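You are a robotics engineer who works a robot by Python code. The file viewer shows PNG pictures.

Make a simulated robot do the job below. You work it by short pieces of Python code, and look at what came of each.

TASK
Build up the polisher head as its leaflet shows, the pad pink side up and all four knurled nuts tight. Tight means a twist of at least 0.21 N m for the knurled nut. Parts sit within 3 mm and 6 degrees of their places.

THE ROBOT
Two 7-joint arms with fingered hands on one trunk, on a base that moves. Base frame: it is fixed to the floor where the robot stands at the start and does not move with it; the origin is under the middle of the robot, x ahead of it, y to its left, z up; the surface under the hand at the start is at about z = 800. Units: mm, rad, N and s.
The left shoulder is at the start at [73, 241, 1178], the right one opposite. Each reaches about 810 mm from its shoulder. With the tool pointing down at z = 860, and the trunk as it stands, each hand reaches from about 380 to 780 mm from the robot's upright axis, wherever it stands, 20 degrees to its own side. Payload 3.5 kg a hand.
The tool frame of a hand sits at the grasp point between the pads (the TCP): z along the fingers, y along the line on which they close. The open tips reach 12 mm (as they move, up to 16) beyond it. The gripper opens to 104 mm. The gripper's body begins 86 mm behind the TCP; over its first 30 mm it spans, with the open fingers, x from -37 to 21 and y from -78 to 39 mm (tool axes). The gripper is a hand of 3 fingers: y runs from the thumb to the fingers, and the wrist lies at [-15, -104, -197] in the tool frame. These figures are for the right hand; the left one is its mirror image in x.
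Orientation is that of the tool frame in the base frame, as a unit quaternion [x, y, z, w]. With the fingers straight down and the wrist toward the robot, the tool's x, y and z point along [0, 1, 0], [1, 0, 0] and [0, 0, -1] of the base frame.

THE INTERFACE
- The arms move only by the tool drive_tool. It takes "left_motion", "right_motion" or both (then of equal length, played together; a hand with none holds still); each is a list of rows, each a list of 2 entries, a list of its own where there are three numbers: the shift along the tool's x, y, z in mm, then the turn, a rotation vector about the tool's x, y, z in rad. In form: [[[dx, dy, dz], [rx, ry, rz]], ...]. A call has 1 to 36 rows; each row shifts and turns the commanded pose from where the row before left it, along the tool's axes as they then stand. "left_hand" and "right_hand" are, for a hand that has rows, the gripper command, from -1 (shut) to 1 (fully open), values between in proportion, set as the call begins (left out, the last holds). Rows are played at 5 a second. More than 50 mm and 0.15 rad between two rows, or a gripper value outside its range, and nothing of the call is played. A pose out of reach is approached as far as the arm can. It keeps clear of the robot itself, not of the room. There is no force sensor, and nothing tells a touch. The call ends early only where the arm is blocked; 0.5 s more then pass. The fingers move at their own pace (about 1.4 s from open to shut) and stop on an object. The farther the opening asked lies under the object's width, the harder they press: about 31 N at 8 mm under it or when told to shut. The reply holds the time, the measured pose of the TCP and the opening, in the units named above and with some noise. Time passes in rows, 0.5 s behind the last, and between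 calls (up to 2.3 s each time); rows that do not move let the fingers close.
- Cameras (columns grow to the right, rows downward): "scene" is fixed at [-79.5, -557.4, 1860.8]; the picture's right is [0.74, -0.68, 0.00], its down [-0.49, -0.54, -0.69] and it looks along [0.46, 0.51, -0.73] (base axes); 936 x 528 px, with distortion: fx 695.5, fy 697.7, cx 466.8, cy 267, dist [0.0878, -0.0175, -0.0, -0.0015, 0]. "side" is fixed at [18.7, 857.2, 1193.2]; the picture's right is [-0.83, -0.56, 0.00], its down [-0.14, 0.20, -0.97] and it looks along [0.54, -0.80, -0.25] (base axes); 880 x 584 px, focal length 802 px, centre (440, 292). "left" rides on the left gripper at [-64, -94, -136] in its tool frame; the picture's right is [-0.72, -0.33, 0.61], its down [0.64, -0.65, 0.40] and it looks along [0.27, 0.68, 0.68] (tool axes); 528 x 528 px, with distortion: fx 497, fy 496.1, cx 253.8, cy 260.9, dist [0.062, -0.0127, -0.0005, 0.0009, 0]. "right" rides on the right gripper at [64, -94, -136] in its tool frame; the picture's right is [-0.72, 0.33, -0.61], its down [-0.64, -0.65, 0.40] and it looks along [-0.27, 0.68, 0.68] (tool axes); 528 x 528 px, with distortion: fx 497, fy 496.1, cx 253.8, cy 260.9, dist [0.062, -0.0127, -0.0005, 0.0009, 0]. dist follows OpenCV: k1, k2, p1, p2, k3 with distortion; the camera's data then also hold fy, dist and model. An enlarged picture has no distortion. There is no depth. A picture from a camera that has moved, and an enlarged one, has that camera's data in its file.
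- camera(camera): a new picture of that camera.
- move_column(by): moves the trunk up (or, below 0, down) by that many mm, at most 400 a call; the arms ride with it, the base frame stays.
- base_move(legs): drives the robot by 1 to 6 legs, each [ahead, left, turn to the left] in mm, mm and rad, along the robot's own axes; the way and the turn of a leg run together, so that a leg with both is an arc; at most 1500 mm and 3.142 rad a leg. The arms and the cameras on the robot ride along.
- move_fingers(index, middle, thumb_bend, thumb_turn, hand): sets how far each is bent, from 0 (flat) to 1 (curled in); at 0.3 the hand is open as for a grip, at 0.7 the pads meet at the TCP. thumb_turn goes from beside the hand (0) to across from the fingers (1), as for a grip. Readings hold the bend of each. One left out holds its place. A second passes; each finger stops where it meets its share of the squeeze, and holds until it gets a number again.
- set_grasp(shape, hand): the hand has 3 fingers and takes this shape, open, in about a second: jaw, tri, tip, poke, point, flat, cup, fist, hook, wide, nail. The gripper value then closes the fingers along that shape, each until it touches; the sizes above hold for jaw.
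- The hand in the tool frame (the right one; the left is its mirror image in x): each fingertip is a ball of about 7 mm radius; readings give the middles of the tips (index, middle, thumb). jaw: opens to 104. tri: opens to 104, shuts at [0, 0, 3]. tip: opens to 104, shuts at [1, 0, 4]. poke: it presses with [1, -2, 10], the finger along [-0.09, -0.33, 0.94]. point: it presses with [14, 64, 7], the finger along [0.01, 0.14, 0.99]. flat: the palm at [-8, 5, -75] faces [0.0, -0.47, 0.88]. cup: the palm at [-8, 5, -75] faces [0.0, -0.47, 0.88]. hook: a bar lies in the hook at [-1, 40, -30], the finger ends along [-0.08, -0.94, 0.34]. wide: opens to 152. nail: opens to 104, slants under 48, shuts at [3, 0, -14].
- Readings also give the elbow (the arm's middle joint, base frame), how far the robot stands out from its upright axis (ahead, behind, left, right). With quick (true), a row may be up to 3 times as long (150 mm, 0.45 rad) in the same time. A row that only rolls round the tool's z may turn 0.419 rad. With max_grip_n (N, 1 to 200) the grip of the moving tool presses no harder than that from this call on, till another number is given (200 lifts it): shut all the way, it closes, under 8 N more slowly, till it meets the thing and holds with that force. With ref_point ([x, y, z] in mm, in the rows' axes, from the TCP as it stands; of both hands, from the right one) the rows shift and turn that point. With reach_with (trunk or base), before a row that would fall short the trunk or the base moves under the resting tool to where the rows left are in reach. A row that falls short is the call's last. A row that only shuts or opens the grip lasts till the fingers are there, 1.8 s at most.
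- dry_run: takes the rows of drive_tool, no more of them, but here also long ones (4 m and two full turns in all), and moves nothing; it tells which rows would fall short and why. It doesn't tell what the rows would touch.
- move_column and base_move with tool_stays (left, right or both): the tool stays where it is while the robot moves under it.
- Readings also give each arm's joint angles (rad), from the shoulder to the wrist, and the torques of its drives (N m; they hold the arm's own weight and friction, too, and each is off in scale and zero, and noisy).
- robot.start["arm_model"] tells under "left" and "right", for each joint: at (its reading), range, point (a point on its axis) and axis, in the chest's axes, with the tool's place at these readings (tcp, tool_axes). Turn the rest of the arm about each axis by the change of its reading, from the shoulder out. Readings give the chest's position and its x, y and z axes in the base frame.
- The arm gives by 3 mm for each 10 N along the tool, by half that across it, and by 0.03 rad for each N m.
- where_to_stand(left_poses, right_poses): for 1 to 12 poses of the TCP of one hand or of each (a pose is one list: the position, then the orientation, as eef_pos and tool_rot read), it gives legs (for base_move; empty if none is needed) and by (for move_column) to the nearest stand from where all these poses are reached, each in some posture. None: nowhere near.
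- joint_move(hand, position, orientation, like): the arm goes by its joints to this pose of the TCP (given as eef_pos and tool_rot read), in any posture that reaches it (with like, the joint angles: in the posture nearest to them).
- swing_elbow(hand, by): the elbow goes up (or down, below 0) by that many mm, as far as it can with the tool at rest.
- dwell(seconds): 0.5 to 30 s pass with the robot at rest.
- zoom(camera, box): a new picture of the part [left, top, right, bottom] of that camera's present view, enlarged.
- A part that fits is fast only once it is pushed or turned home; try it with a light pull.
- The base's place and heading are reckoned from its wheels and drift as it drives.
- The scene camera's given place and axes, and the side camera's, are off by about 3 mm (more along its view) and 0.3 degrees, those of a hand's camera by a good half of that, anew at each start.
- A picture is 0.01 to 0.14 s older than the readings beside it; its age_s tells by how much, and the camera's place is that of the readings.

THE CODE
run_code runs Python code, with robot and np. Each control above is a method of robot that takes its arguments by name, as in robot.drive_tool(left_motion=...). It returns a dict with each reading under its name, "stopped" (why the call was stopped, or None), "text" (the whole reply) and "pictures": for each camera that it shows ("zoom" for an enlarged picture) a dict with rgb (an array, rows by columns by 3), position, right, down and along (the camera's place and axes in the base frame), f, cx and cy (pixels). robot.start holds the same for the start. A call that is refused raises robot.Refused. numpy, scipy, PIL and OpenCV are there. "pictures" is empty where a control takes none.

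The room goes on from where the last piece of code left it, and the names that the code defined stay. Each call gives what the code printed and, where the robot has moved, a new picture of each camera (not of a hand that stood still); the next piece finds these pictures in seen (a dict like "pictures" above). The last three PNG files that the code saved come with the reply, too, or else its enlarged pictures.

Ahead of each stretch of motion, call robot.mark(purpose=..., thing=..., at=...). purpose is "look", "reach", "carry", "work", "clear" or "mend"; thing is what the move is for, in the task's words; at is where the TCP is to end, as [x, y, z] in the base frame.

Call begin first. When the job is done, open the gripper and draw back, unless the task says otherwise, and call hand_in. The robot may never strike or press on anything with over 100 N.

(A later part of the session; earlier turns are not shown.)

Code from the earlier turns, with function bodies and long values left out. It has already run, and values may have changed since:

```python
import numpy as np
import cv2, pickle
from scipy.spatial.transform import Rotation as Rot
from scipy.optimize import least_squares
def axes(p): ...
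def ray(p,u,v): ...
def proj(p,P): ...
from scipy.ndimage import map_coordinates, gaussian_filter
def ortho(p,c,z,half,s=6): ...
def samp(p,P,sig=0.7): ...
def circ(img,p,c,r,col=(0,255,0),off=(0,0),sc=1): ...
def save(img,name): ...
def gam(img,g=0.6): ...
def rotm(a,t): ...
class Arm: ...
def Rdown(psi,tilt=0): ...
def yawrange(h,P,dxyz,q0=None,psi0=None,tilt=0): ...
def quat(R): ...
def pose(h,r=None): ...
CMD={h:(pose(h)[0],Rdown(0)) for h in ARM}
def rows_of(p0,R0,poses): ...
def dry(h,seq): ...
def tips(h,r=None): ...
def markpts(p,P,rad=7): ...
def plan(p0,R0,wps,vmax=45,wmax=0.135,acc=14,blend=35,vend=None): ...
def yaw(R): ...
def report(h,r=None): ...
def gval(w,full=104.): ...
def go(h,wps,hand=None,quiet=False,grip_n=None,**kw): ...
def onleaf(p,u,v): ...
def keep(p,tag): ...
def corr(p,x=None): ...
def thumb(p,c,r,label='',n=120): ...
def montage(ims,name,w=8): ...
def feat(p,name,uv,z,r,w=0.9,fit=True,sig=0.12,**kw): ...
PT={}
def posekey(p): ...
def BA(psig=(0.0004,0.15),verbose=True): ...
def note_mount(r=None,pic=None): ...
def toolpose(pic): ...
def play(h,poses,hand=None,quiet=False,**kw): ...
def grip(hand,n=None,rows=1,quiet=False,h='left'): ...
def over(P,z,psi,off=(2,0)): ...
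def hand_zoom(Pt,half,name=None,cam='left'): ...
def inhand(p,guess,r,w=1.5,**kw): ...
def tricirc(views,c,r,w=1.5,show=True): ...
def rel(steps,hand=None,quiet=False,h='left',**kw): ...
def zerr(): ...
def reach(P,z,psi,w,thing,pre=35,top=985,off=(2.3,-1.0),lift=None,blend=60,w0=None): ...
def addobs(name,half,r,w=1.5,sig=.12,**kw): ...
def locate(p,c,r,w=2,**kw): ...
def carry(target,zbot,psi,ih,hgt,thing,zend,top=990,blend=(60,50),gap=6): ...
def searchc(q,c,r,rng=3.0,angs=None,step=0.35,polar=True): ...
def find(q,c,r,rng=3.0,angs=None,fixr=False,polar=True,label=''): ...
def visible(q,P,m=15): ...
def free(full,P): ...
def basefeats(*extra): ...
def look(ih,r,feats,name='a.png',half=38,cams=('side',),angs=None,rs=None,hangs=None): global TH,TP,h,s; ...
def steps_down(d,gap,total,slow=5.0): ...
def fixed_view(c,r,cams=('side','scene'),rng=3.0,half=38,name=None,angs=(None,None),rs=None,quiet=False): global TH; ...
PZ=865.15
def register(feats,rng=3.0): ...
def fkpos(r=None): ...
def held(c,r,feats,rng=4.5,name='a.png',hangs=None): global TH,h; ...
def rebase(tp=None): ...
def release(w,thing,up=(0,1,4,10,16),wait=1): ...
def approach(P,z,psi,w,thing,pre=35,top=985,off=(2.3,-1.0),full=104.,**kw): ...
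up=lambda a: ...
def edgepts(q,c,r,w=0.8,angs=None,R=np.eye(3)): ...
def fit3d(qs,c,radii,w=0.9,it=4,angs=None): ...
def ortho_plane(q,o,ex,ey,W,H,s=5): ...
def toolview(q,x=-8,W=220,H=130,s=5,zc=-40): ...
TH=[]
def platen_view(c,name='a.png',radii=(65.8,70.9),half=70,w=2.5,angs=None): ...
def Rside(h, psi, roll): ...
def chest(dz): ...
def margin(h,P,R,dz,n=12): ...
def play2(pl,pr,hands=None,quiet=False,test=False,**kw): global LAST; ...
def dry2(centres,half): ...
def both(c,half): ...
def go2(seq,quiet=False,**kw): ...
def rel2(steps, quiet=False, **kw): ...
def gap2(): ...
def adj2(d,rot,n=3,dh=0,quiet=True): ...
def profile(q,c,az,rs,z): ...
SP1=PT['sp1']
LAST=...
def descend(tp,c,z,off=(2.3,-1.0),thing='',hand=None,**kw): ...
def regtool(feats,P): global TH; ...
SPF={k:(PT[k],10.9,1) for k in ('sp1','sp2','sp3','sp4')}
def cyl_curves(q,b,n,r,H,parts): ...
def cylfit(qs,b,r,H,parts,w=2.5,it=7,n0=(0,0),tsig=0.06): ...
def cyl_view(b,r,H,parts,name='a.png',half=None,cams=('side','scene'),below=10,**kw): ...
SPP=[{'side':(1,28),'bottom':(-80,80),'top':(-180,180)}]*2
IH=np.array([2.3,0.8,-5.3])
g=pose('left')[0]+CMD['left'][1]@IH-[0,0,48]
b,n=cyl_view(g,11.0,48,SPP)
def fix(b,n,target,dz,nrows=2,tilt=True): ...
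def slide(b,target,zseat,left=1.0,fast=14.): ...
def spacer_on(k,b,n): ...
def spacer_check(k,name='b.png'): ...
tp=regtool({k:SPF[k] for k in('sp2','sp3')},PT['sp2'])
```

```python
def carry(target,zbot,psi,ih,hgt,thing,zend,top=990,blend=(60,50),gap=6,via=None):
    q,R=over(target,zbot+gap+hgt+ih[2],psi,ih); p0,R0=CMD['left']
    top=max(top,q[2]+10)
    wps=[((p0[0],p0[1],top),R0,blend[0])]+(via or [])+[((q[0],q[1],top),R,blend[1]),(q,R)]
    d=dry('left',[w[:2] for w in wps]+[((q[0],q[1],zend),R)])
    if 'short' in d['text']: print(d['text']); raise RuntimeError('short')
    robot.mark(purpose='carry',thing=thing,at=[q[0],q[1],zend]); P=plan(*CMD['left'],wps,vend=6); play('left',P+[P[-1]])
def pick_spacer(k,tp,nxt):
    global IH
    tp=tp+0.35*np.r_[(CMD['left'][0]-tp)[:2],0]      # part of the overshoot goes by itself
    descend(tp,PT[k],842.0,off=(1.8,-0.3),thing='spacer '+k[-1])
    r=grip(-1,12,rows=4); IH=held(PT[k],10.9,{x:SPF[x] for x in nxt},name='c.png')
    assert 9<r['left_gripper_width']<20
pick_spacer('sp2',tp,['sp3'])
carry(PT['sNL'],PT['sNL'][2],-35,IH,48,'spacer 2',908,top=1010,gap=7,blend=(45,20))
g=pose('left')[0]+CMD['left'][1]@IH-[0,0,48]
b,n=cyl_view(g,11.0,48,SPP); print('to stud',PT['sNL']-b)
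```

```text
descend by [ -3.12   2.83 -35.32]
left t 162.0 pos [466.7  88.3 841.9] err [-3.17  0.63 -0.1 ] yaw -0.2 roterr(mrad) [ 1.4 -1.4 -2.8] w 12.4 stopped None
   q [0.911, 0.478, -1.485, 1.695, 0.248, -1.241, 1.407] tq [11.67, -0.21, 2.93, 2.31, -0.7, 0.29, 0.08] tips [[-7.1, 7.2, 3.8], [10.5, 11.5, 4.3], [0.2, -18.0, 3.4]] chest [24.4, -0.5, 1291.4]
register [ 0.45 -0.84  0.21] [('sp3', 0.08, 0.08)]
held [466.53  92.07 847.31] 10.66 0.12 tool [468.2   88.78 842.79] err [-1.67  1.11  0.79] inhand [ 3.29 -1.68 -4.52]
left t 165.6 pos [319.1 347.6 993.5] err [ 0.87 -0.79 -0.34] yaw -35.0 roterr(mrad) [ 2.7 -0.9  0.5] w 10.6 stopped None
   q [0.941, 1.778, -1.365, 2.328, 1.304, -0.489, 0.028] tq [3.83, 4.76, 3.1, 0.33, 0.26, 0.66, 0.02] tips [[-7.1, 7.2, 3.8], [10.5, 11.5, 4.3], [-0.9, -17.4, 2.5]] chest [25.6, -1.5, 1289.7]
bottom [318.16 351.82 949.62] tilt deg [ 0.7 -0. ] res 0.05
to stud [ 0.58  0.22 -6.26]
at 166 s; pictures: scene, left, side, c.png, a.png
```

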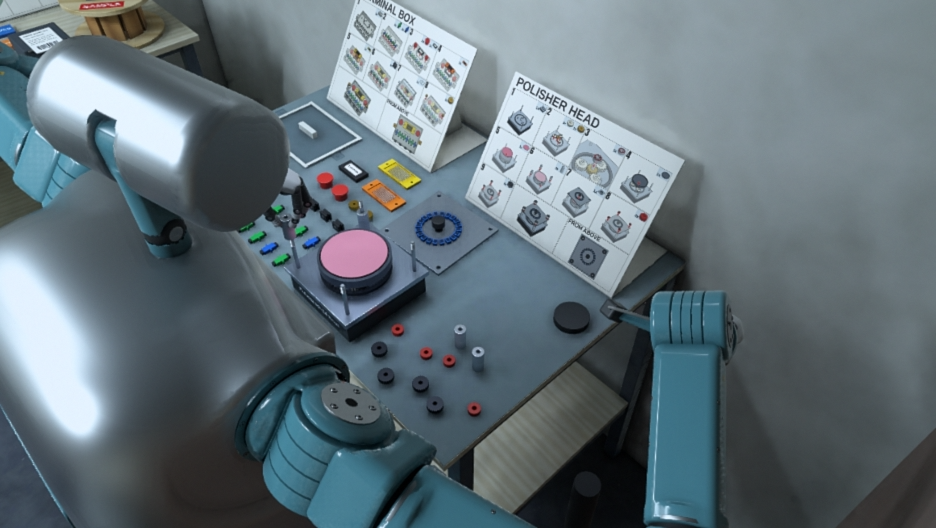

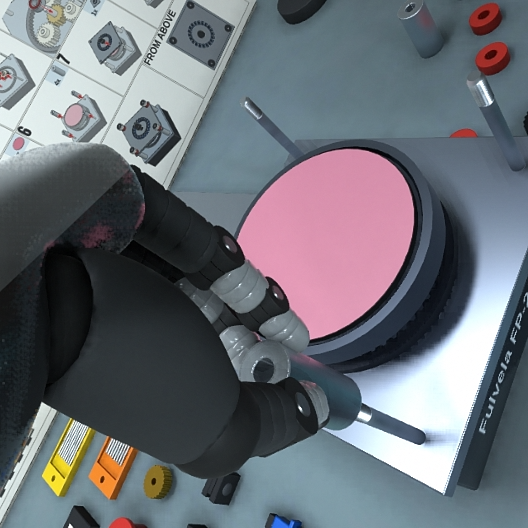

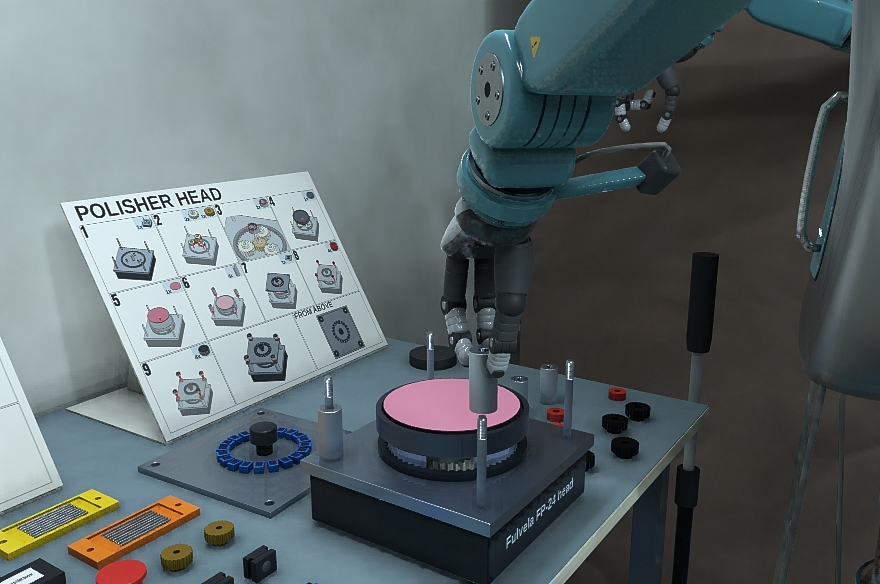

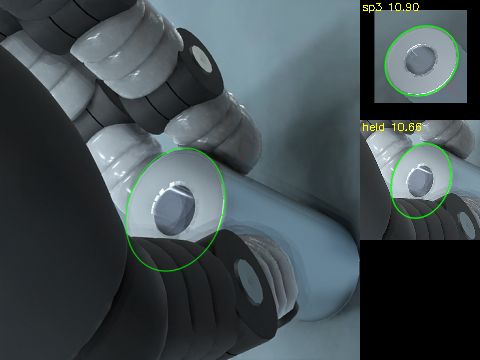

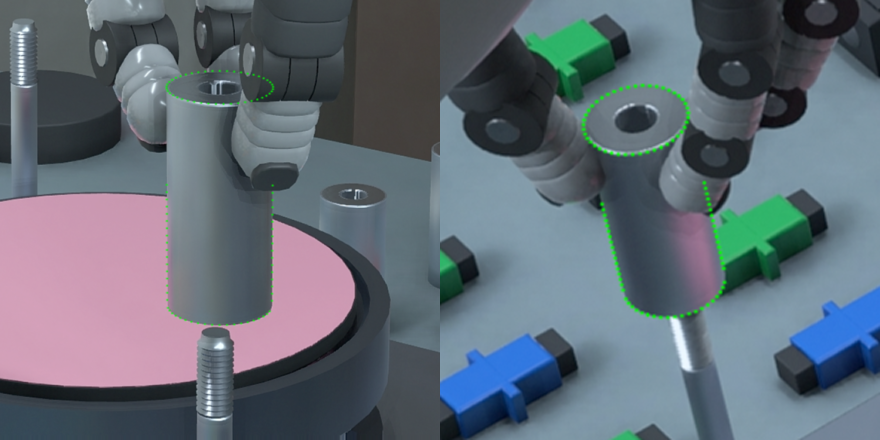

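```python
def spacer_on(k,b,n):
    rebase(); T=PT[k]
    if np.linalg.norm((T-b)[:2])>1.3 or np.hypot(*n[:2])>0.035:
        b=fix(b,n,T,-(b[2]-T[2]-3.5)); b,n=cyl_view(b,11.0,48,SPP,w=1.5); print('to stud',T-b)
        assert np.linalg.norm((T-b)[:2])<1.5
    z=slide(b,T,PZ,left=1.5); report('left')
    assert zerr()<3.5
    return z
def approach(P,z,psi,w,thing,pre=35,top=985,off=(2.3,-1.0),full=104.,**kw):
    q,R,wps=reach(P,z,psi,w,thing,pre,top,off,**kw)
    d=dry('left',[x[:2] for x in wps]+[(q,R)])
    if 'short' in d['text']: print(d['text']); raise RuntimeError('short')
    robot.mark(purpose='reach',thing=thing,at=q.tolist()); go('left',wps,hand=gval(w,full),vend=7)
def pick_spacer(k,tp,nxt):
    global IH
    descend(tp,PT[k],842.0,off=(1.8,-0.3),thing='spacer '+k[-1])
    r=grip(-1,12,rows=4); IH=held(PT[k],10.9,{x:SPF[x] for x in nxt},name='c.png')
    assert 9<r['left_gripper_width']<20
spacer_on('sNL',b,n)
release(33,'spacer 2',up=(1,3,9,16),wait=1)
approach(PT['sp3'],842,0,38,'spacer 3',pre=35,top=985,off=(1.8,-.3),lift=20)
spacer_check('sNL')
tp=regtool({k:SPF[k] for k in('sp3','sp4')},PT['sp3']); print(tp)
pick_spacer('sp3',tp,['sp4'])
carry(PT['sFR'],PT['sFR'][2],0,IH,48,'spacer 3',908,top=1010,gap=7,blend=(45,20))
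g=pose('left')[0]+CMD['left'][1]@IH-[0,0,48]
b,n=cyl_view(g,11.0,48,SPP); print('to stud',PT['sFR']-b)
```

```text
left t 168.5 pos [318.5 349.  910. ] err [-0.22  1.25 -0.19] yaw -34.8 roterr(mrad) [ 5.4 -1.7  3.2] w 10.3 stopped None
   q [0.841, 1.613, -1.515, 2.171, 0.927, -0.323, 0.258] tq [4.3, 5.73, 2.35, 0.83, -0.12, 0.67, 0.11] tips [[-7.1, 7.2, 3.8], [10.8, 10.8, 3.8], [-0.9, -17.4, 2.5]] chest [25.6, -1.6, 1289.7]
left t 174.4 pos [456.2  33.6 878.8] err [-0.39 -0.34  1.8 ] yaw -0.3 roterr(mrad) [-4.2  1.4 -5.7] w 36.8 stopped None
   q [0.955, 0.351, -1.478, 1.731, 0.276, -1.403, 1.431] tq [10.96, -0.53, 2.51, 2.11, -0.75, 0.29, 0.1] tips [[-6.3, 26.0, 4.3], [11.8, 26.4, 4.1], [0.5, -27.2, 3.2]] chest [25.2, 0.1, 1289.8]
part [318.72 352.76 913.26] res [0.25 0.25]
register [0.46 0.53 0.24] [('sp4', 0.06, 0.05)]
[456.58  34.03 877.09]
descend by [  0.    -0.09 -35.09]
left t 177.3 pos [455.6  34.2 843.8] err [-0.99  0.26  1.8 ] yaw -0.3 roterr(mrad) [-4.2  1.4 -5.7] w 12.2 stopped None
   q [0.915, 0.332, -1.515, 1.637, 0.227, -1.318, 1.457] tq [11.15, -1.39, 2.45, 1.97, -0.63, 0.29, 0.1] tips [[-5.8, 13.1, 4.0], [11.6, 11.0, 4.2], [-1.3, -14.3, 3.5]] chest [25.3, 0.1, 1289.7]
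register [0.5  0.17 0.32] [('sp4', 0.04, 0.05)]
held [457.34  35.4  847.27] 10.41 0.14 tool [456.59  34.6  842.45] err [0.01 0.65 0.45] inhand [ 0.79  0.73 -4.83]
left t 180.3 pos [478.2 191.1 993.1] err [-0.23 -0.49 -0.43] yaw 0.2 roterr(mrad) [-2.8  0.   2.8] w 11.7 stopped None
   q [1.066, 0.85, -1.227, 2.075, 0.609, -1.389, 1.176] tq [11.06, 1.27, 3.26, 1.43, -0.78, 0.47, 0.14] tips [[-6.1, 13.1, 2.9], [11.6, 11.0, 4.2], [-1.3, -14.3, 3.5]] chest [24.2, -0.6, 1291.0]
bottom [477.64 190.87 950.02] tilt deg [1.7 1.9] res 0.04
to stud [ 1.52  1.5  -6.66]
at 180 s; pictures: scene, left, side, b.png, c.png, a.png
```

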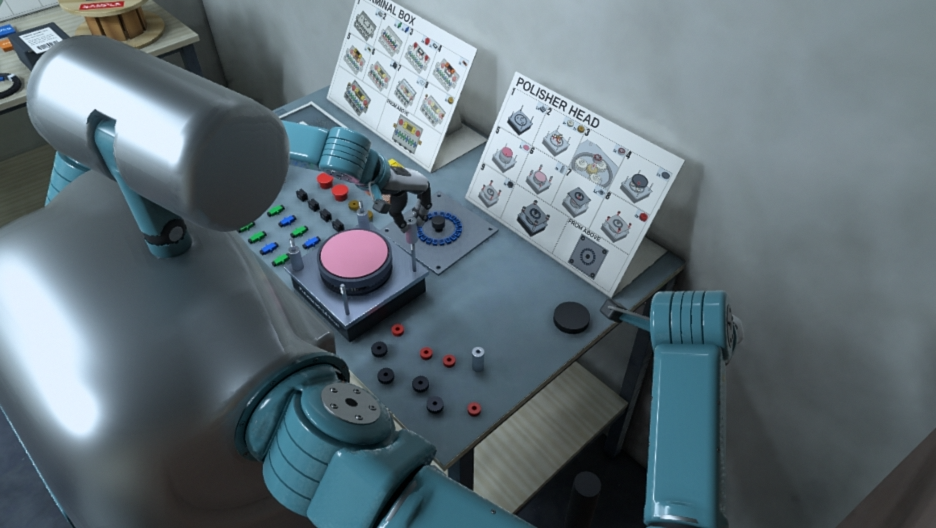

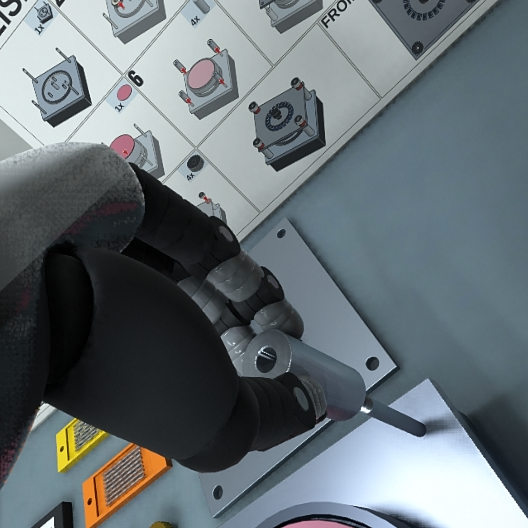

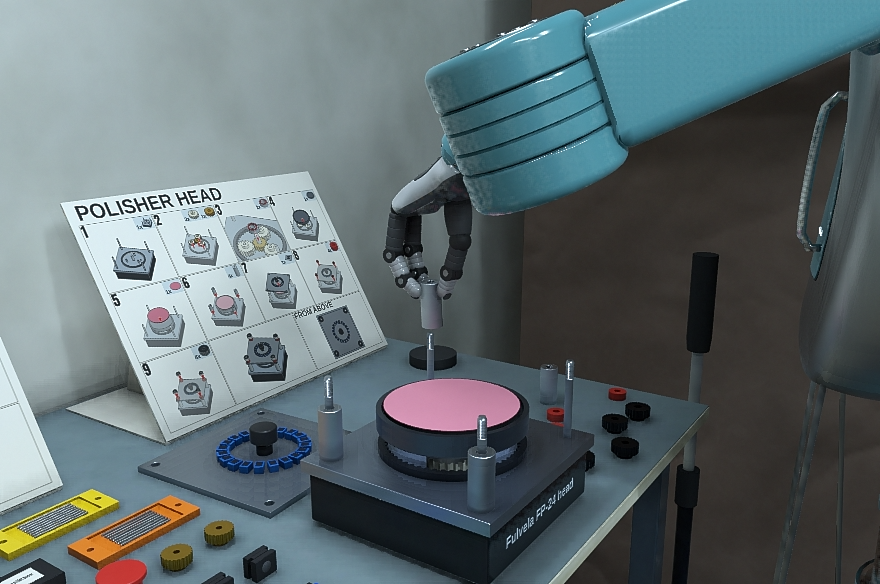

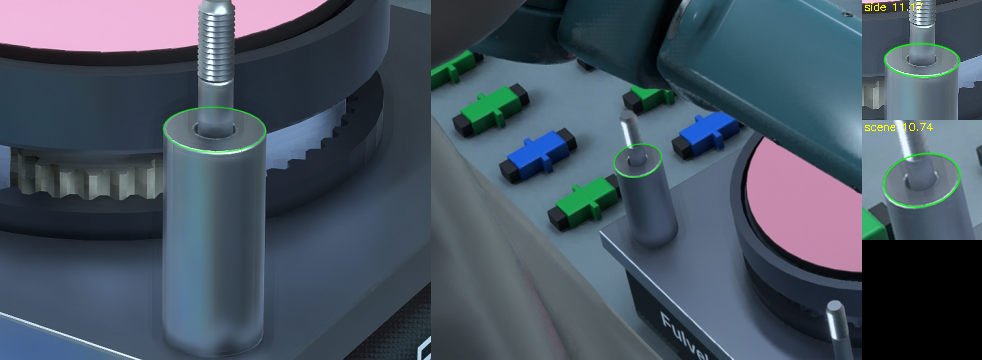

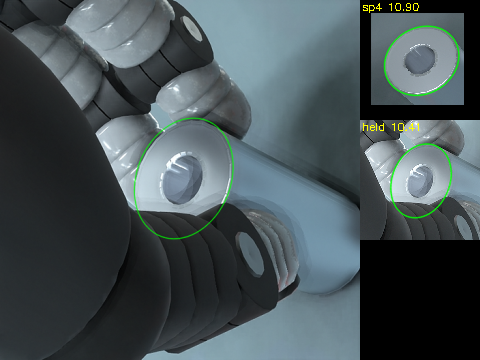

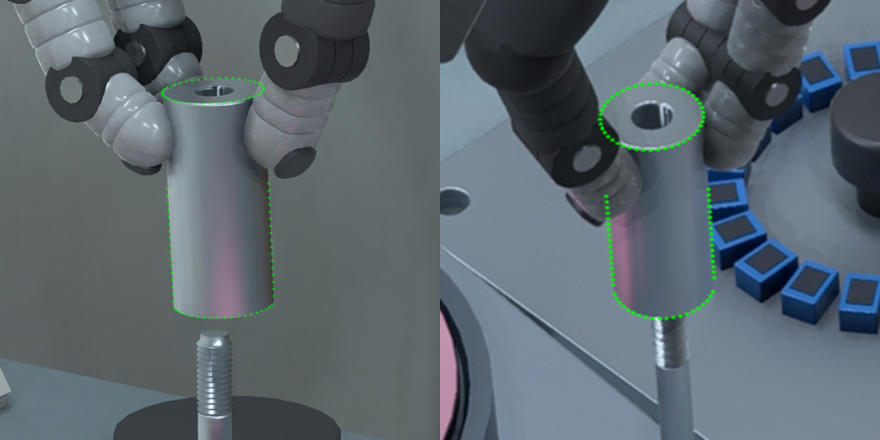

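```python
spacer_on('sFR',b,n)
release(34,'spacer 3',up=(1,3,9,16),wait=1)
approach(PT['sp4'],842,-30,38,'spacer 4',pre=35,top=980,off=(1.8,-.3),lift=20)
spacer_check('sFR')
tp=regtool({'c4':(PT['c4'],4.4,1),'sp4':(PT['sp4'],4.4,1)} if False else {'sp4':SPF['sp4']},PT['sp4']); print(tp)
pick_spacer('sp4',tp,[])
carry(PT['sNR'],PT['sNR'][2],-62,IH,48,'spacer 4',908,top=1008,gap=7,blend=(45,20))
g=pose('left')[0]+CMD['left'][1]@IH-[0,0,48]
b,n=cyl_view(g,11.0,48,SPP); print('to stud',PT['sNR']-b)
```

```text
bottom [479.44 192.53 946.67] tilt deg [-0.2 -0.1] res 0.05
to stud [-0.28 -0.15 -3.31]
left t 184.0 pos [478.3 190.9 910.4] err [ 0.94 -0.31  0.17] yaw -0.0 roterr(mrad) [ 0.4 -1.2 -0. ] w 11.7 stopped None
   q [0.925, 0.794, -1.33, 1.943, 0.363, -1.244, 1.241] tq [10.78, 1.57, 3.12, 1.97, -0.82, 0.39, 0.12] tips [[-6.1, 13.1, 2.9], [11.6, 11.0, 4.2], [-1.3, -14.3, 3.5]] chest [25.4, -0.2, 1292.4]
left t 189.5 pos [446.2 -26.1 876.2] err [ 1.12 -0.78 -0.8 ] yaw -30.3 roterr(mrad) [ 0.3 -4.5 -4.4] w 36.0 stopped None
   q [0.984, 0.309, -1.499, 1.662, 0.41, -1.086, 0.979] tq [11.15, -1.52, 2.92, 2.1, -0.51, 0.49, 0.09] tips [[-5.9, 25.8, 3.5], [10.9, 25.7, 3.6], [-0.4, -27.3, 2.7]] chest [24.7, -0.2, 1290.3]
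part [481.06 191.21 913.61] res [1.23 1.23]
register [0. 0. 0.] []
[446.5  -25.2  876.38]
descend by [ -1.42  -0.12 -34.38]
left t 192.5 pos [444.6 -24.1 841.9] err [-0.48  1.22 -0.1 ] yaw -30.2 roterr(mrad) [ 0.3 -4.5 -2.7] w 11.3 stopped None
   q [0.929, 0.29, -1.513, 1.576, 0.353, -1.011, 0.981] tq [11.32, -1.01, 2.61, 2.33, -0.35, 0.43, 0.07] tips [[-6.3, 10.6, 4.8], [12.3, 14.4, 4.5], [1.2, -15.3, 3.5]] chest [24.7, -0.2, 1290.3]
register [0. 0. 0.] []
held [445.38 -23.82 847.31] 10.53 0.13 tool [443.99 -25.45 841.98] err [-1.09 -0.14 -0.02] inhand [ 2.11  0.4  -5.32]
left t 195.9 pos [316.9 192.6 992.3] err [-0.13  1.09 -0.73] yaw -62.2 roterr(mrad) [ 5.8  1.5 -4.1] w 9.4 stopped None
   q [1.063, 1.309, -1.374, 2.41, 1.183, -0.799, 0.035] tq [6.7, 2.61, 2.8, 1.11, 0.07, 0.78, 0.05] tips [[-6.4, 10.5, 5.3], [11.4, 14.7, 4.4], [0.0, -14.1, 2.7]] chest [24.7, -0.2, 1290.3]
bottom [320.84 194.85 948.98] tilt deg [ 0.2 -2.9] res 0.05
to stud [-1.76 -2.7  -5.62]
at 196 s; pictures: scene, left, side, b.png, c.png, a.png
```

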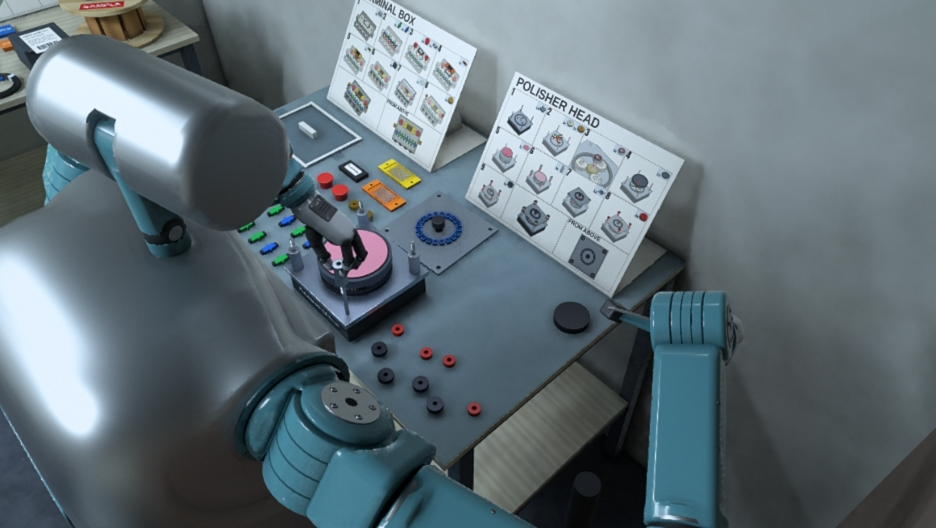

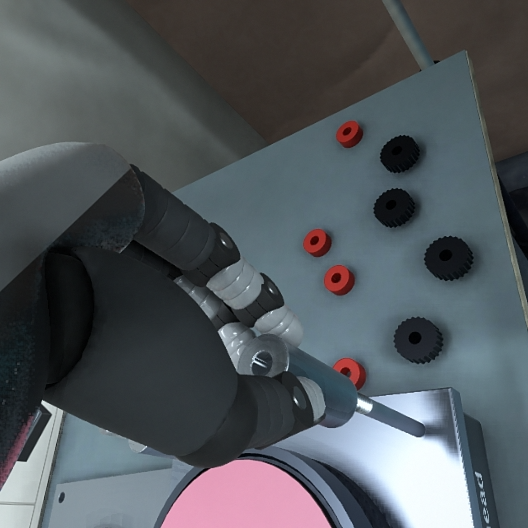

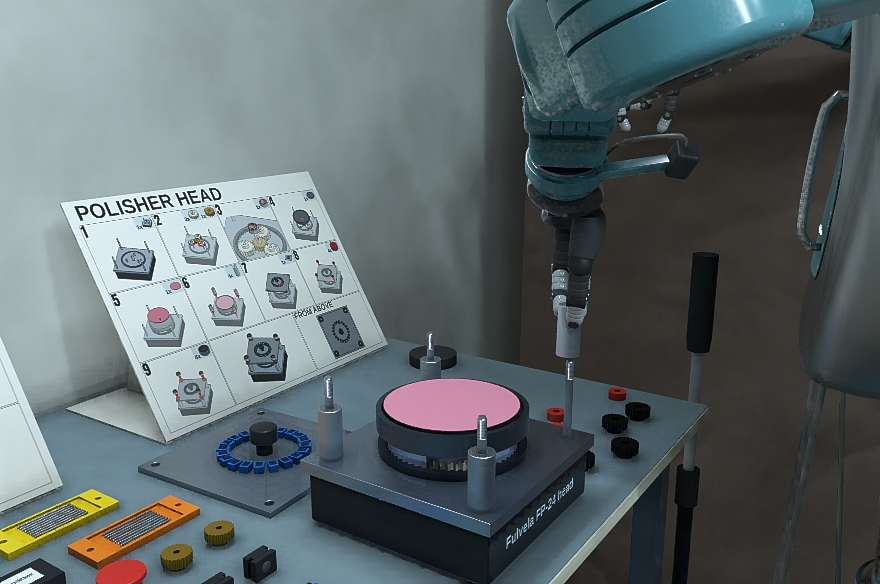

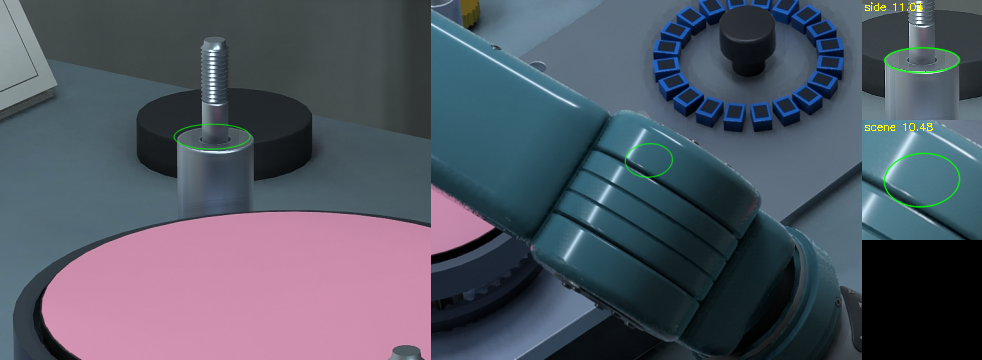

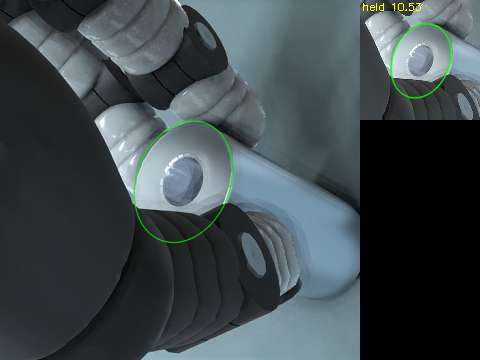

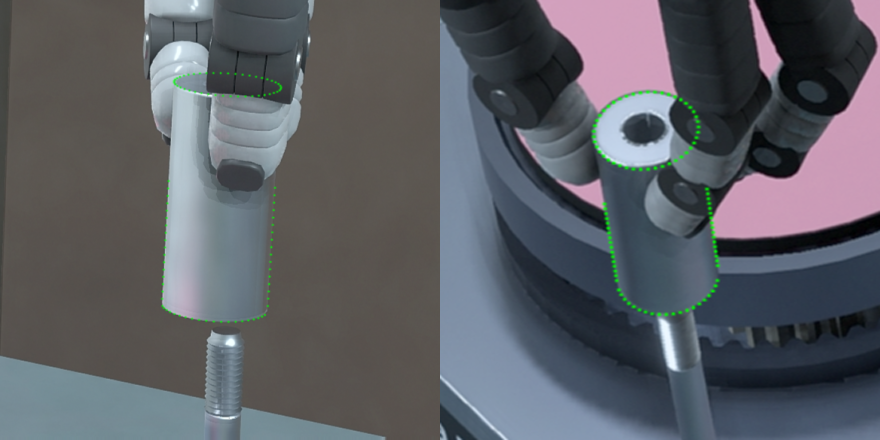

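```python
spacer_on('sNR',b,n)
release(34,'spacer 4',up=(1,3,9,16),wait=1)
KN=np.mean([PT[k] for k in ('hFL','hFR','hNL','hNR')],0); KN[2]=836.5
approach(KN,829.5,5,46,'top plate',pre=35,top=980,off=(1.8,-.3),lift=20)
spacer_check('sNR')
tp=regtool({k:(PT[k],4.9,1) for k in('hFR',)},KN); print(tp)
b,n=cyl_view(KN-[0,0,15],15.0,15,[{'side':(2,12),'bottom':(-80,80)}]*2,half=45,below=0)
```

```text
bottom [319.57 191.51 947.74] tilt deg [-0.1  0.9] res 0.05
to stud [-0.48  0.64 -4.39]
left t 199.9 pos [315.8 190.5 912. ] err [ 1.62 -2.02  2.96] yaw -62.1 roterr(mrad) [-3.1  4.4 -1.8] w 9.9 stopped None
   q [0.92, 1.244, -1.513, 2.238, 1.014, -0.548, -0.01] tq [6.27, 3.99, 2.57, 2.22, 0.23, 0.89, 0.05] tips [[-7.2, 11.2, 4.0], [11.4, 14.7, 4.4], [0.0, -14.1, 2.7]] chest [24.7, -0.1, 1290.1]
left t 206.2 pos [631.4 290.5 866.9] err [ 1.7 -2.   2.4] yaw 4.9 roterr(mrad) [ 7.   1.7 -1. ] w 45.6 stopped None
   q [1.077, 0.583, -1.3, 1.03, 0.742, -0.766, 0.766] tq [14.02, 2.23, 2.29, 1.04, -0.3, 0.45, 0.11] tips [[-6.6, 29.5, 4.5], [11.9, 29.6, 4.0], [-0.1, -31.8, 2.7]] chest [24.5, -0.0, 1290.0]
part [319.1  192.43 913.24] res [0.1 0.1]
register [0.22 0.27 0.19] [('hFR', 0.06, 0.1)]
[630.7  291.26 866.99]
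bottom [629.4  294.22 821.6 ] tilt deg [-1.1  0.8] res 0.02
at 206 s; pictures: scene, left, side, b.png, a.png
```

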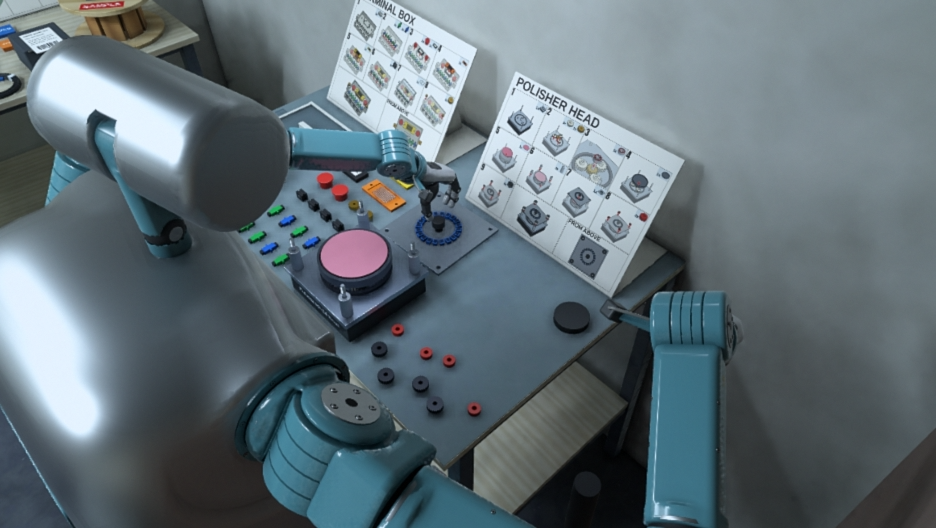

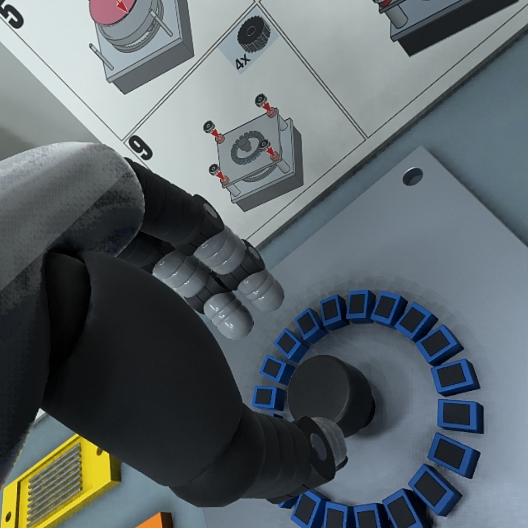

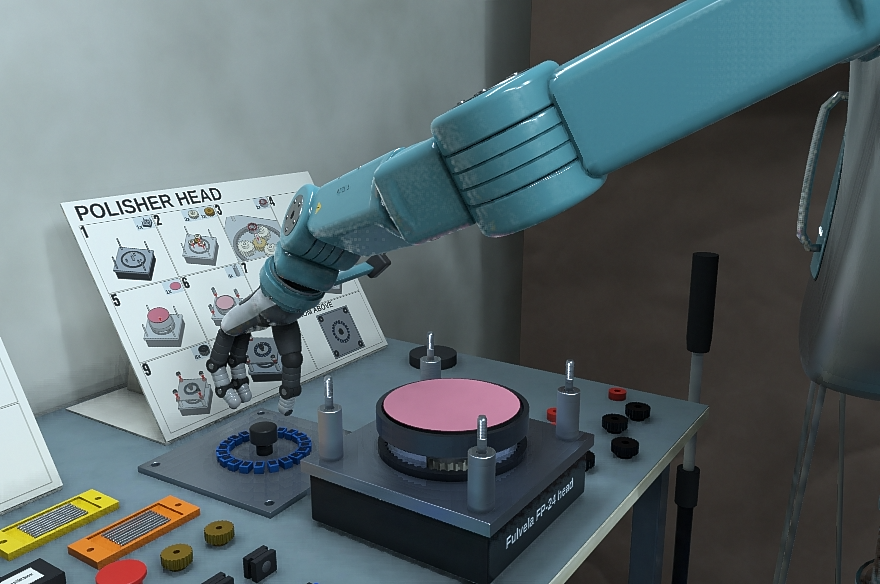

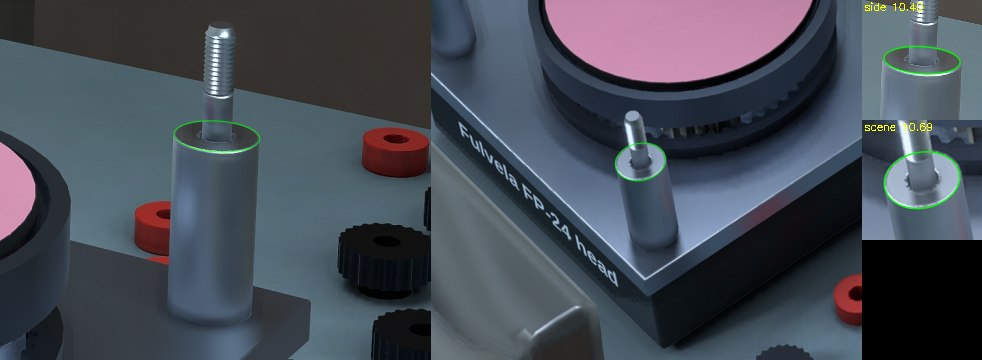

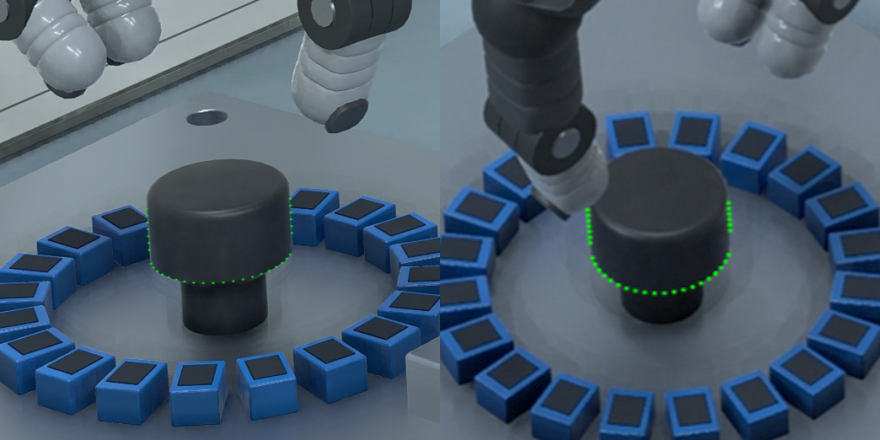

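```python
HN=('hFL','hFR','hNR','hNL'); SN=('sFL','sFR','sNR','sNL'); HL=np.array([[80,80,0],[80,-80,0],[-80,-80,0],[-80,80,0.]])
def plate_fit(c,yawdeg,rv=(0,0),rng=4.0,name='a.png',skip=()):
    global TH
    TH=[]; x0=np.r_[c,rv,np.radians(yawdeg)]; Pw=lambda x:x[:3]+Rot.from_rotvec(x[3:]).apply(HL); ob=[]
    for cm in ('side','scene'):
        for i,P in enumerate(Pw(x0)):
            if (cm,i) in skip: continue
            q=corr(hand_zoom(P,14,None,cm)); cc,rr,res=find(q,P,4.9,rng,label=cm[:2]+' '+HN[i])
            if abs(rr-4.9)<0.3 and res<0.13: ob.append((i,ray(q,*proj(q,cc)),cm))
            else: cv2.line(TH[-1],(0,119),(119,0),(255,0,0),1)
    def rs(x):
        P=Pw(x); return np.array([np.cross(P[i]-o,d) for i,(o,d),cm in ob])
    s_=least_squares(lambda x:np.r_[rs(x).ravel(),(x-x0)/np.array([50,50,50,.5,.5,.5])*.1],x0,loss='cauchy',f_scale=.4); x=s_.x
    print('plate',x[:3],'rot deg',np.degrees(x[3:]),'used',[(cm[:2],i) for i,_,cm in ob],'res',np.linalg.norm(rs(x),axis=1))
    montage(TH,name,8); return x,Pw(x)
descend(tp,KN,829.8,off=(1.6,-0.5),thing='top plate')
r=grip(-1,26,rows=5)
xp,_=plate_fit(np.r_[KN[:2],806.15],3.3,name='b.png')
robot.mark(purpose='carry',thing='top plate',at=[399,272,944])
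rel([(0,0,2),(0,0,4),(0,0,6),(0,0,5),(0,0,2)])
xp,_=plate_fit(xp[:3]+[0,0,16],np.degrees(xp[5]),rng=6)
b,n=cyl_view(xp[:3]+[0,0,15.4],15.0,15,[{'side':(2,12),'bottom':(-80,80)}]*2,half=45,below=0,name='c.png')
```

```text
descend by [ -0.82   1.45 -37.19]
left t 209.4 pos [629.4 292.6 829.9] err [-0.48 -0.11  0.1 ] yaw 4.8 roterr(mrad) [ 7.   1.7 -3.8] w 23.7 stopped None
   q [1.028, 0.513, -1.299, 0.88, 0.735, -0.66, 0.73] tq [14.76, 2.41, 1.98, 1.14, -0.15, 0.55, 0.08] tips [[-6.7, 18.2, 2.6], [12.3, 17.2, 3.5], [0.4, -19.0, 2.1]] chest [24.5, -0.0, 1289.9]
plate [629.21 294.29 806.23] rot deg [0.02 0.   3.29] used [('si', 0), ('si', 3), ('sc', 1), ('sc', 2), ('sc', 3)] res [0.08 0.05 0.08 0.07 0.12]
left t 211.9 pos [628.9 292.4 850.3] err [-0.98 -0.31  1.5 ] yaw 5.0 roterr(mrad) [-1.5  1.4  0.5] w 0.0 stopped None
   q [1.063, 0.562, -1.33, 0.972, 0.749, -0.703, 0.771] tq [12.68, 1.41, 1.73, 0.56, -0.24, 0.46, 0.01] tips [[-5.8, 5.0, 3.4], [11.3, 3.4, 2.6], [-0.5, -3.1, 1.8]] chest [24.0, -0.1, 1290.2]
Traceback (most recent call last):
  File "code83", line 22, in <module>
    xp,_=plate_fit(xp[:3]+[0,0,16],np.degrees(xp[5]),rng=6)
         ~~~~~~~~~^^^^^^^^^^^^^^^^^^^^^^^^^^^^^^^^^^^^^^^^^
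  File "code83", line 15, in plate_fit
    print('plate',x[:3],'rot deg',np.degrees(x[3:]),'used',[(cm[:2],i) for i,_,cm in ob],'res',np.linalg.norm(rs(x),axis=1))
                                                                                               ~~~~~~~~~~~~~~^^^^^^^^^^^^^^
numpy.exceptions.AxisError: axis 1 is out of bounds for array of dimension 1
at 212 s; pictures: scene, left, side, b.png
```

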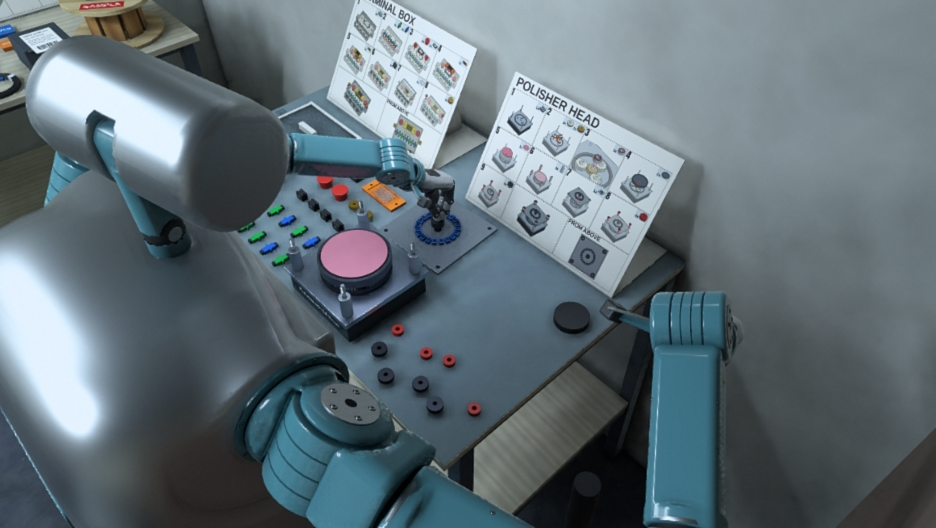

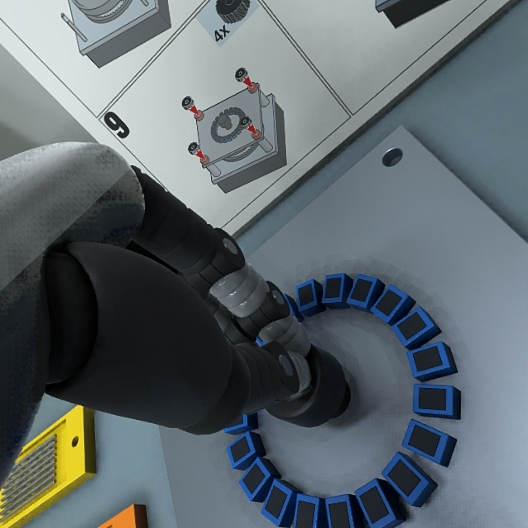

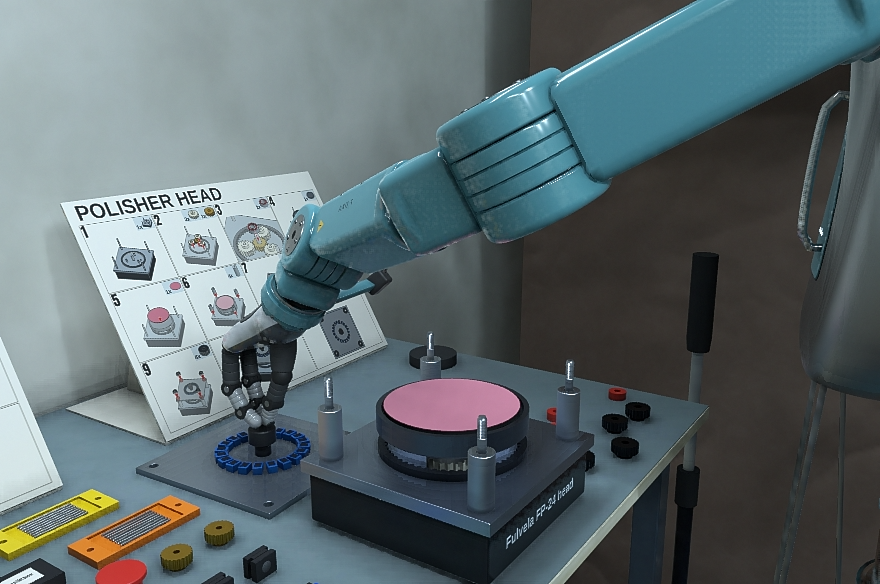

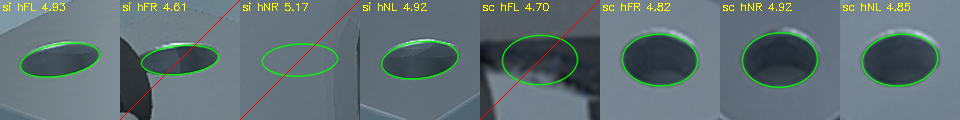

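```python
xp,_=plate_fit(np.r_[KN[:2],806.15],3.3,name='b.png',rng=5)
sc=corr(hand_zoom(xp[:3],55,None,'scene')); s=corr(hand_zoom(xp[:3]+[0,0,12],30,None,'side'))
o=gam(ortho(sc,xp[:3],814,55,5),.7).copy()
for r_ in (30,35): cv2.circle(o,(275,275),r_*5,(0,255,0),1)
e1=axes(s)[0]; sv=gam(ortho_plane(s,xp[:3]+[0,0,15],e1,np.array([0,0,-1.]),55,55,10),.6).copy()
for z in range(0,41,5): cv2.line(sv,(0,int((42.5-z)*10)),(15,int((42.5-z)*10)),(255,255,0),1); cv2.putText(sv,str(z),(18,int((42.5-z)*10)+4),0,.4,(255,255,0),1)
save(np.hstack([o,sv]),'a.png')
```

```text
plate [628.91 296.72 806.24] rot deg [0.02 0.03 3.69] used [('si', 0), ('si', 3), ('sc', 1), ('sc', 2), ('sc', 3)] res [0.07 0.06 0.09 0.07 0.08]
at 212 s; pictures: b.png, a.png
```

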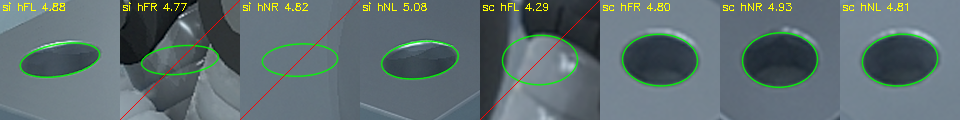

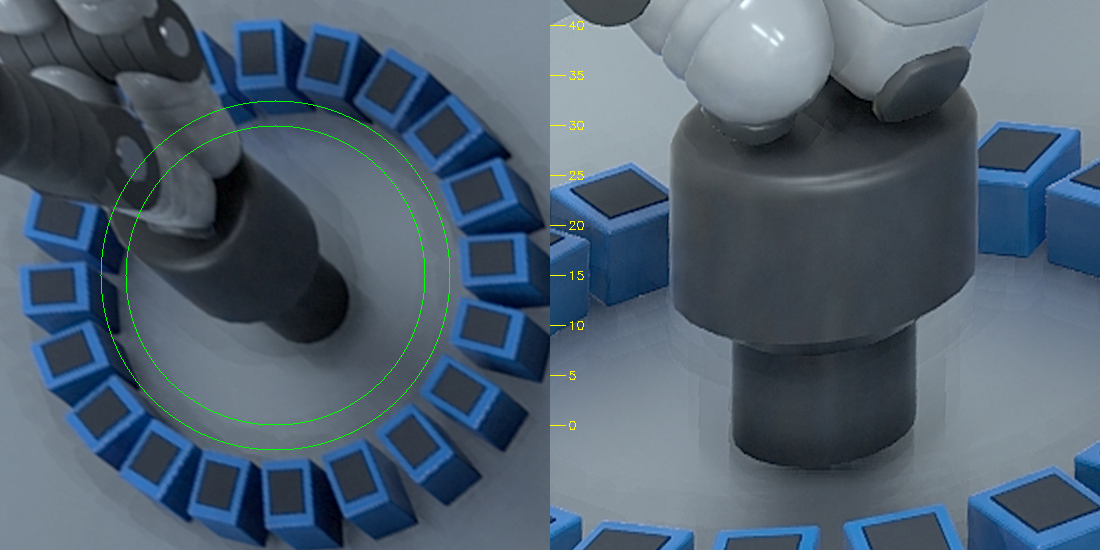

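```python
robot.mark(purpose='mend',thing='top plate',at=[xp[0],xp[1],818.7])
rebase(); q,R=over(xp[:3],818.8,5,(1.8,-0.7)); d=q-CMD['left'][0]; print(d)
rel([(0,0,1.5),(d[0]*.5,d[1]*.5,0.5),(d[0]*.5,d[1]*.5,0),(0,0,0),(0,0,-2)],hand=gval(38),max_grip_n=200)
assert LAST['left_gripper_width']>34
rel([(0,0,d[2]*f) for f in (.15,.27,.27,.19,.09,.03)])
grip(-1,200,rows=7)
s=corr(hand_zoom(xp[:3]+[0,0,15],35,None,'side')); sc=corr(hand_zoom(xp[:3]+[0,0,15],35,None,'scene'))
save(np.hstack([gam(s['rgb'],.7)[29:555,140:740],gam(sc['rgb'],.7)[:,200:736]]),'a.png')
```

```text
[  1.34   2.84 -31.06]
left t 214.1 pos [632.5 296.  849.4] err [ 2.74  1.02 -0.46] yaw 4.9 roterr(mrad) [-1.5  1.4 -1. ] w 38.4 stopped None
   q [1.065, 0.555, -1.328, 0.942, 0.766, -0.691, 0.745] tq [14.92, 2.06, 2.38, 0.93, -0.06, 0.45, 0.05] tips [[-6.0, 26.0, 4.7], [10.8, 26.5, 4.6], [0.6, -27.4, 3.5]] chest [24.4, -0.0, 1290.2]
left t 215.8 pos [633.2 296.  820.8] err [3.44 1.02 2.  ] yaw 5.1 roterr(mrad) [ 1.7 -7.   1.8] w 37.9 stopped None
   q [1.031, 0.483, -1.323, 0.799, 0.768, -0.602, 0.705] tq [11.48, 1.73, 1.04, 0.72, -0.02, 0.33, 0.14] tips [[-5.5, 24.6, 4.0], [11.0, 24.2, 2.9], [0.6, -27.4, 3.5]] chest [24.6, -0.5, 1290.6]
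left t 217.9 pos [629.  297.5 818. ] err [-0.76  2.52 -0.8 ] yaw 4.9 roterr(mrad) [-0.1  2.8 -1. ] w 12.2 stopped None
   q [1.031, 0.483, -1.323, 0.798, 0.784, -0.609, 0.693] tq [14.03, 1.97, 1.72, 0.76, -0.7, 1.02, 0.07] tips [[-7.7, 11.9, 2.8], [12.5, 7.9, 2.1], [-0.9, -17.4, 3.2]] chest [24.1, -0.3, 1290.6]
at 218 s; pictures: scene, left, side, a.png
```

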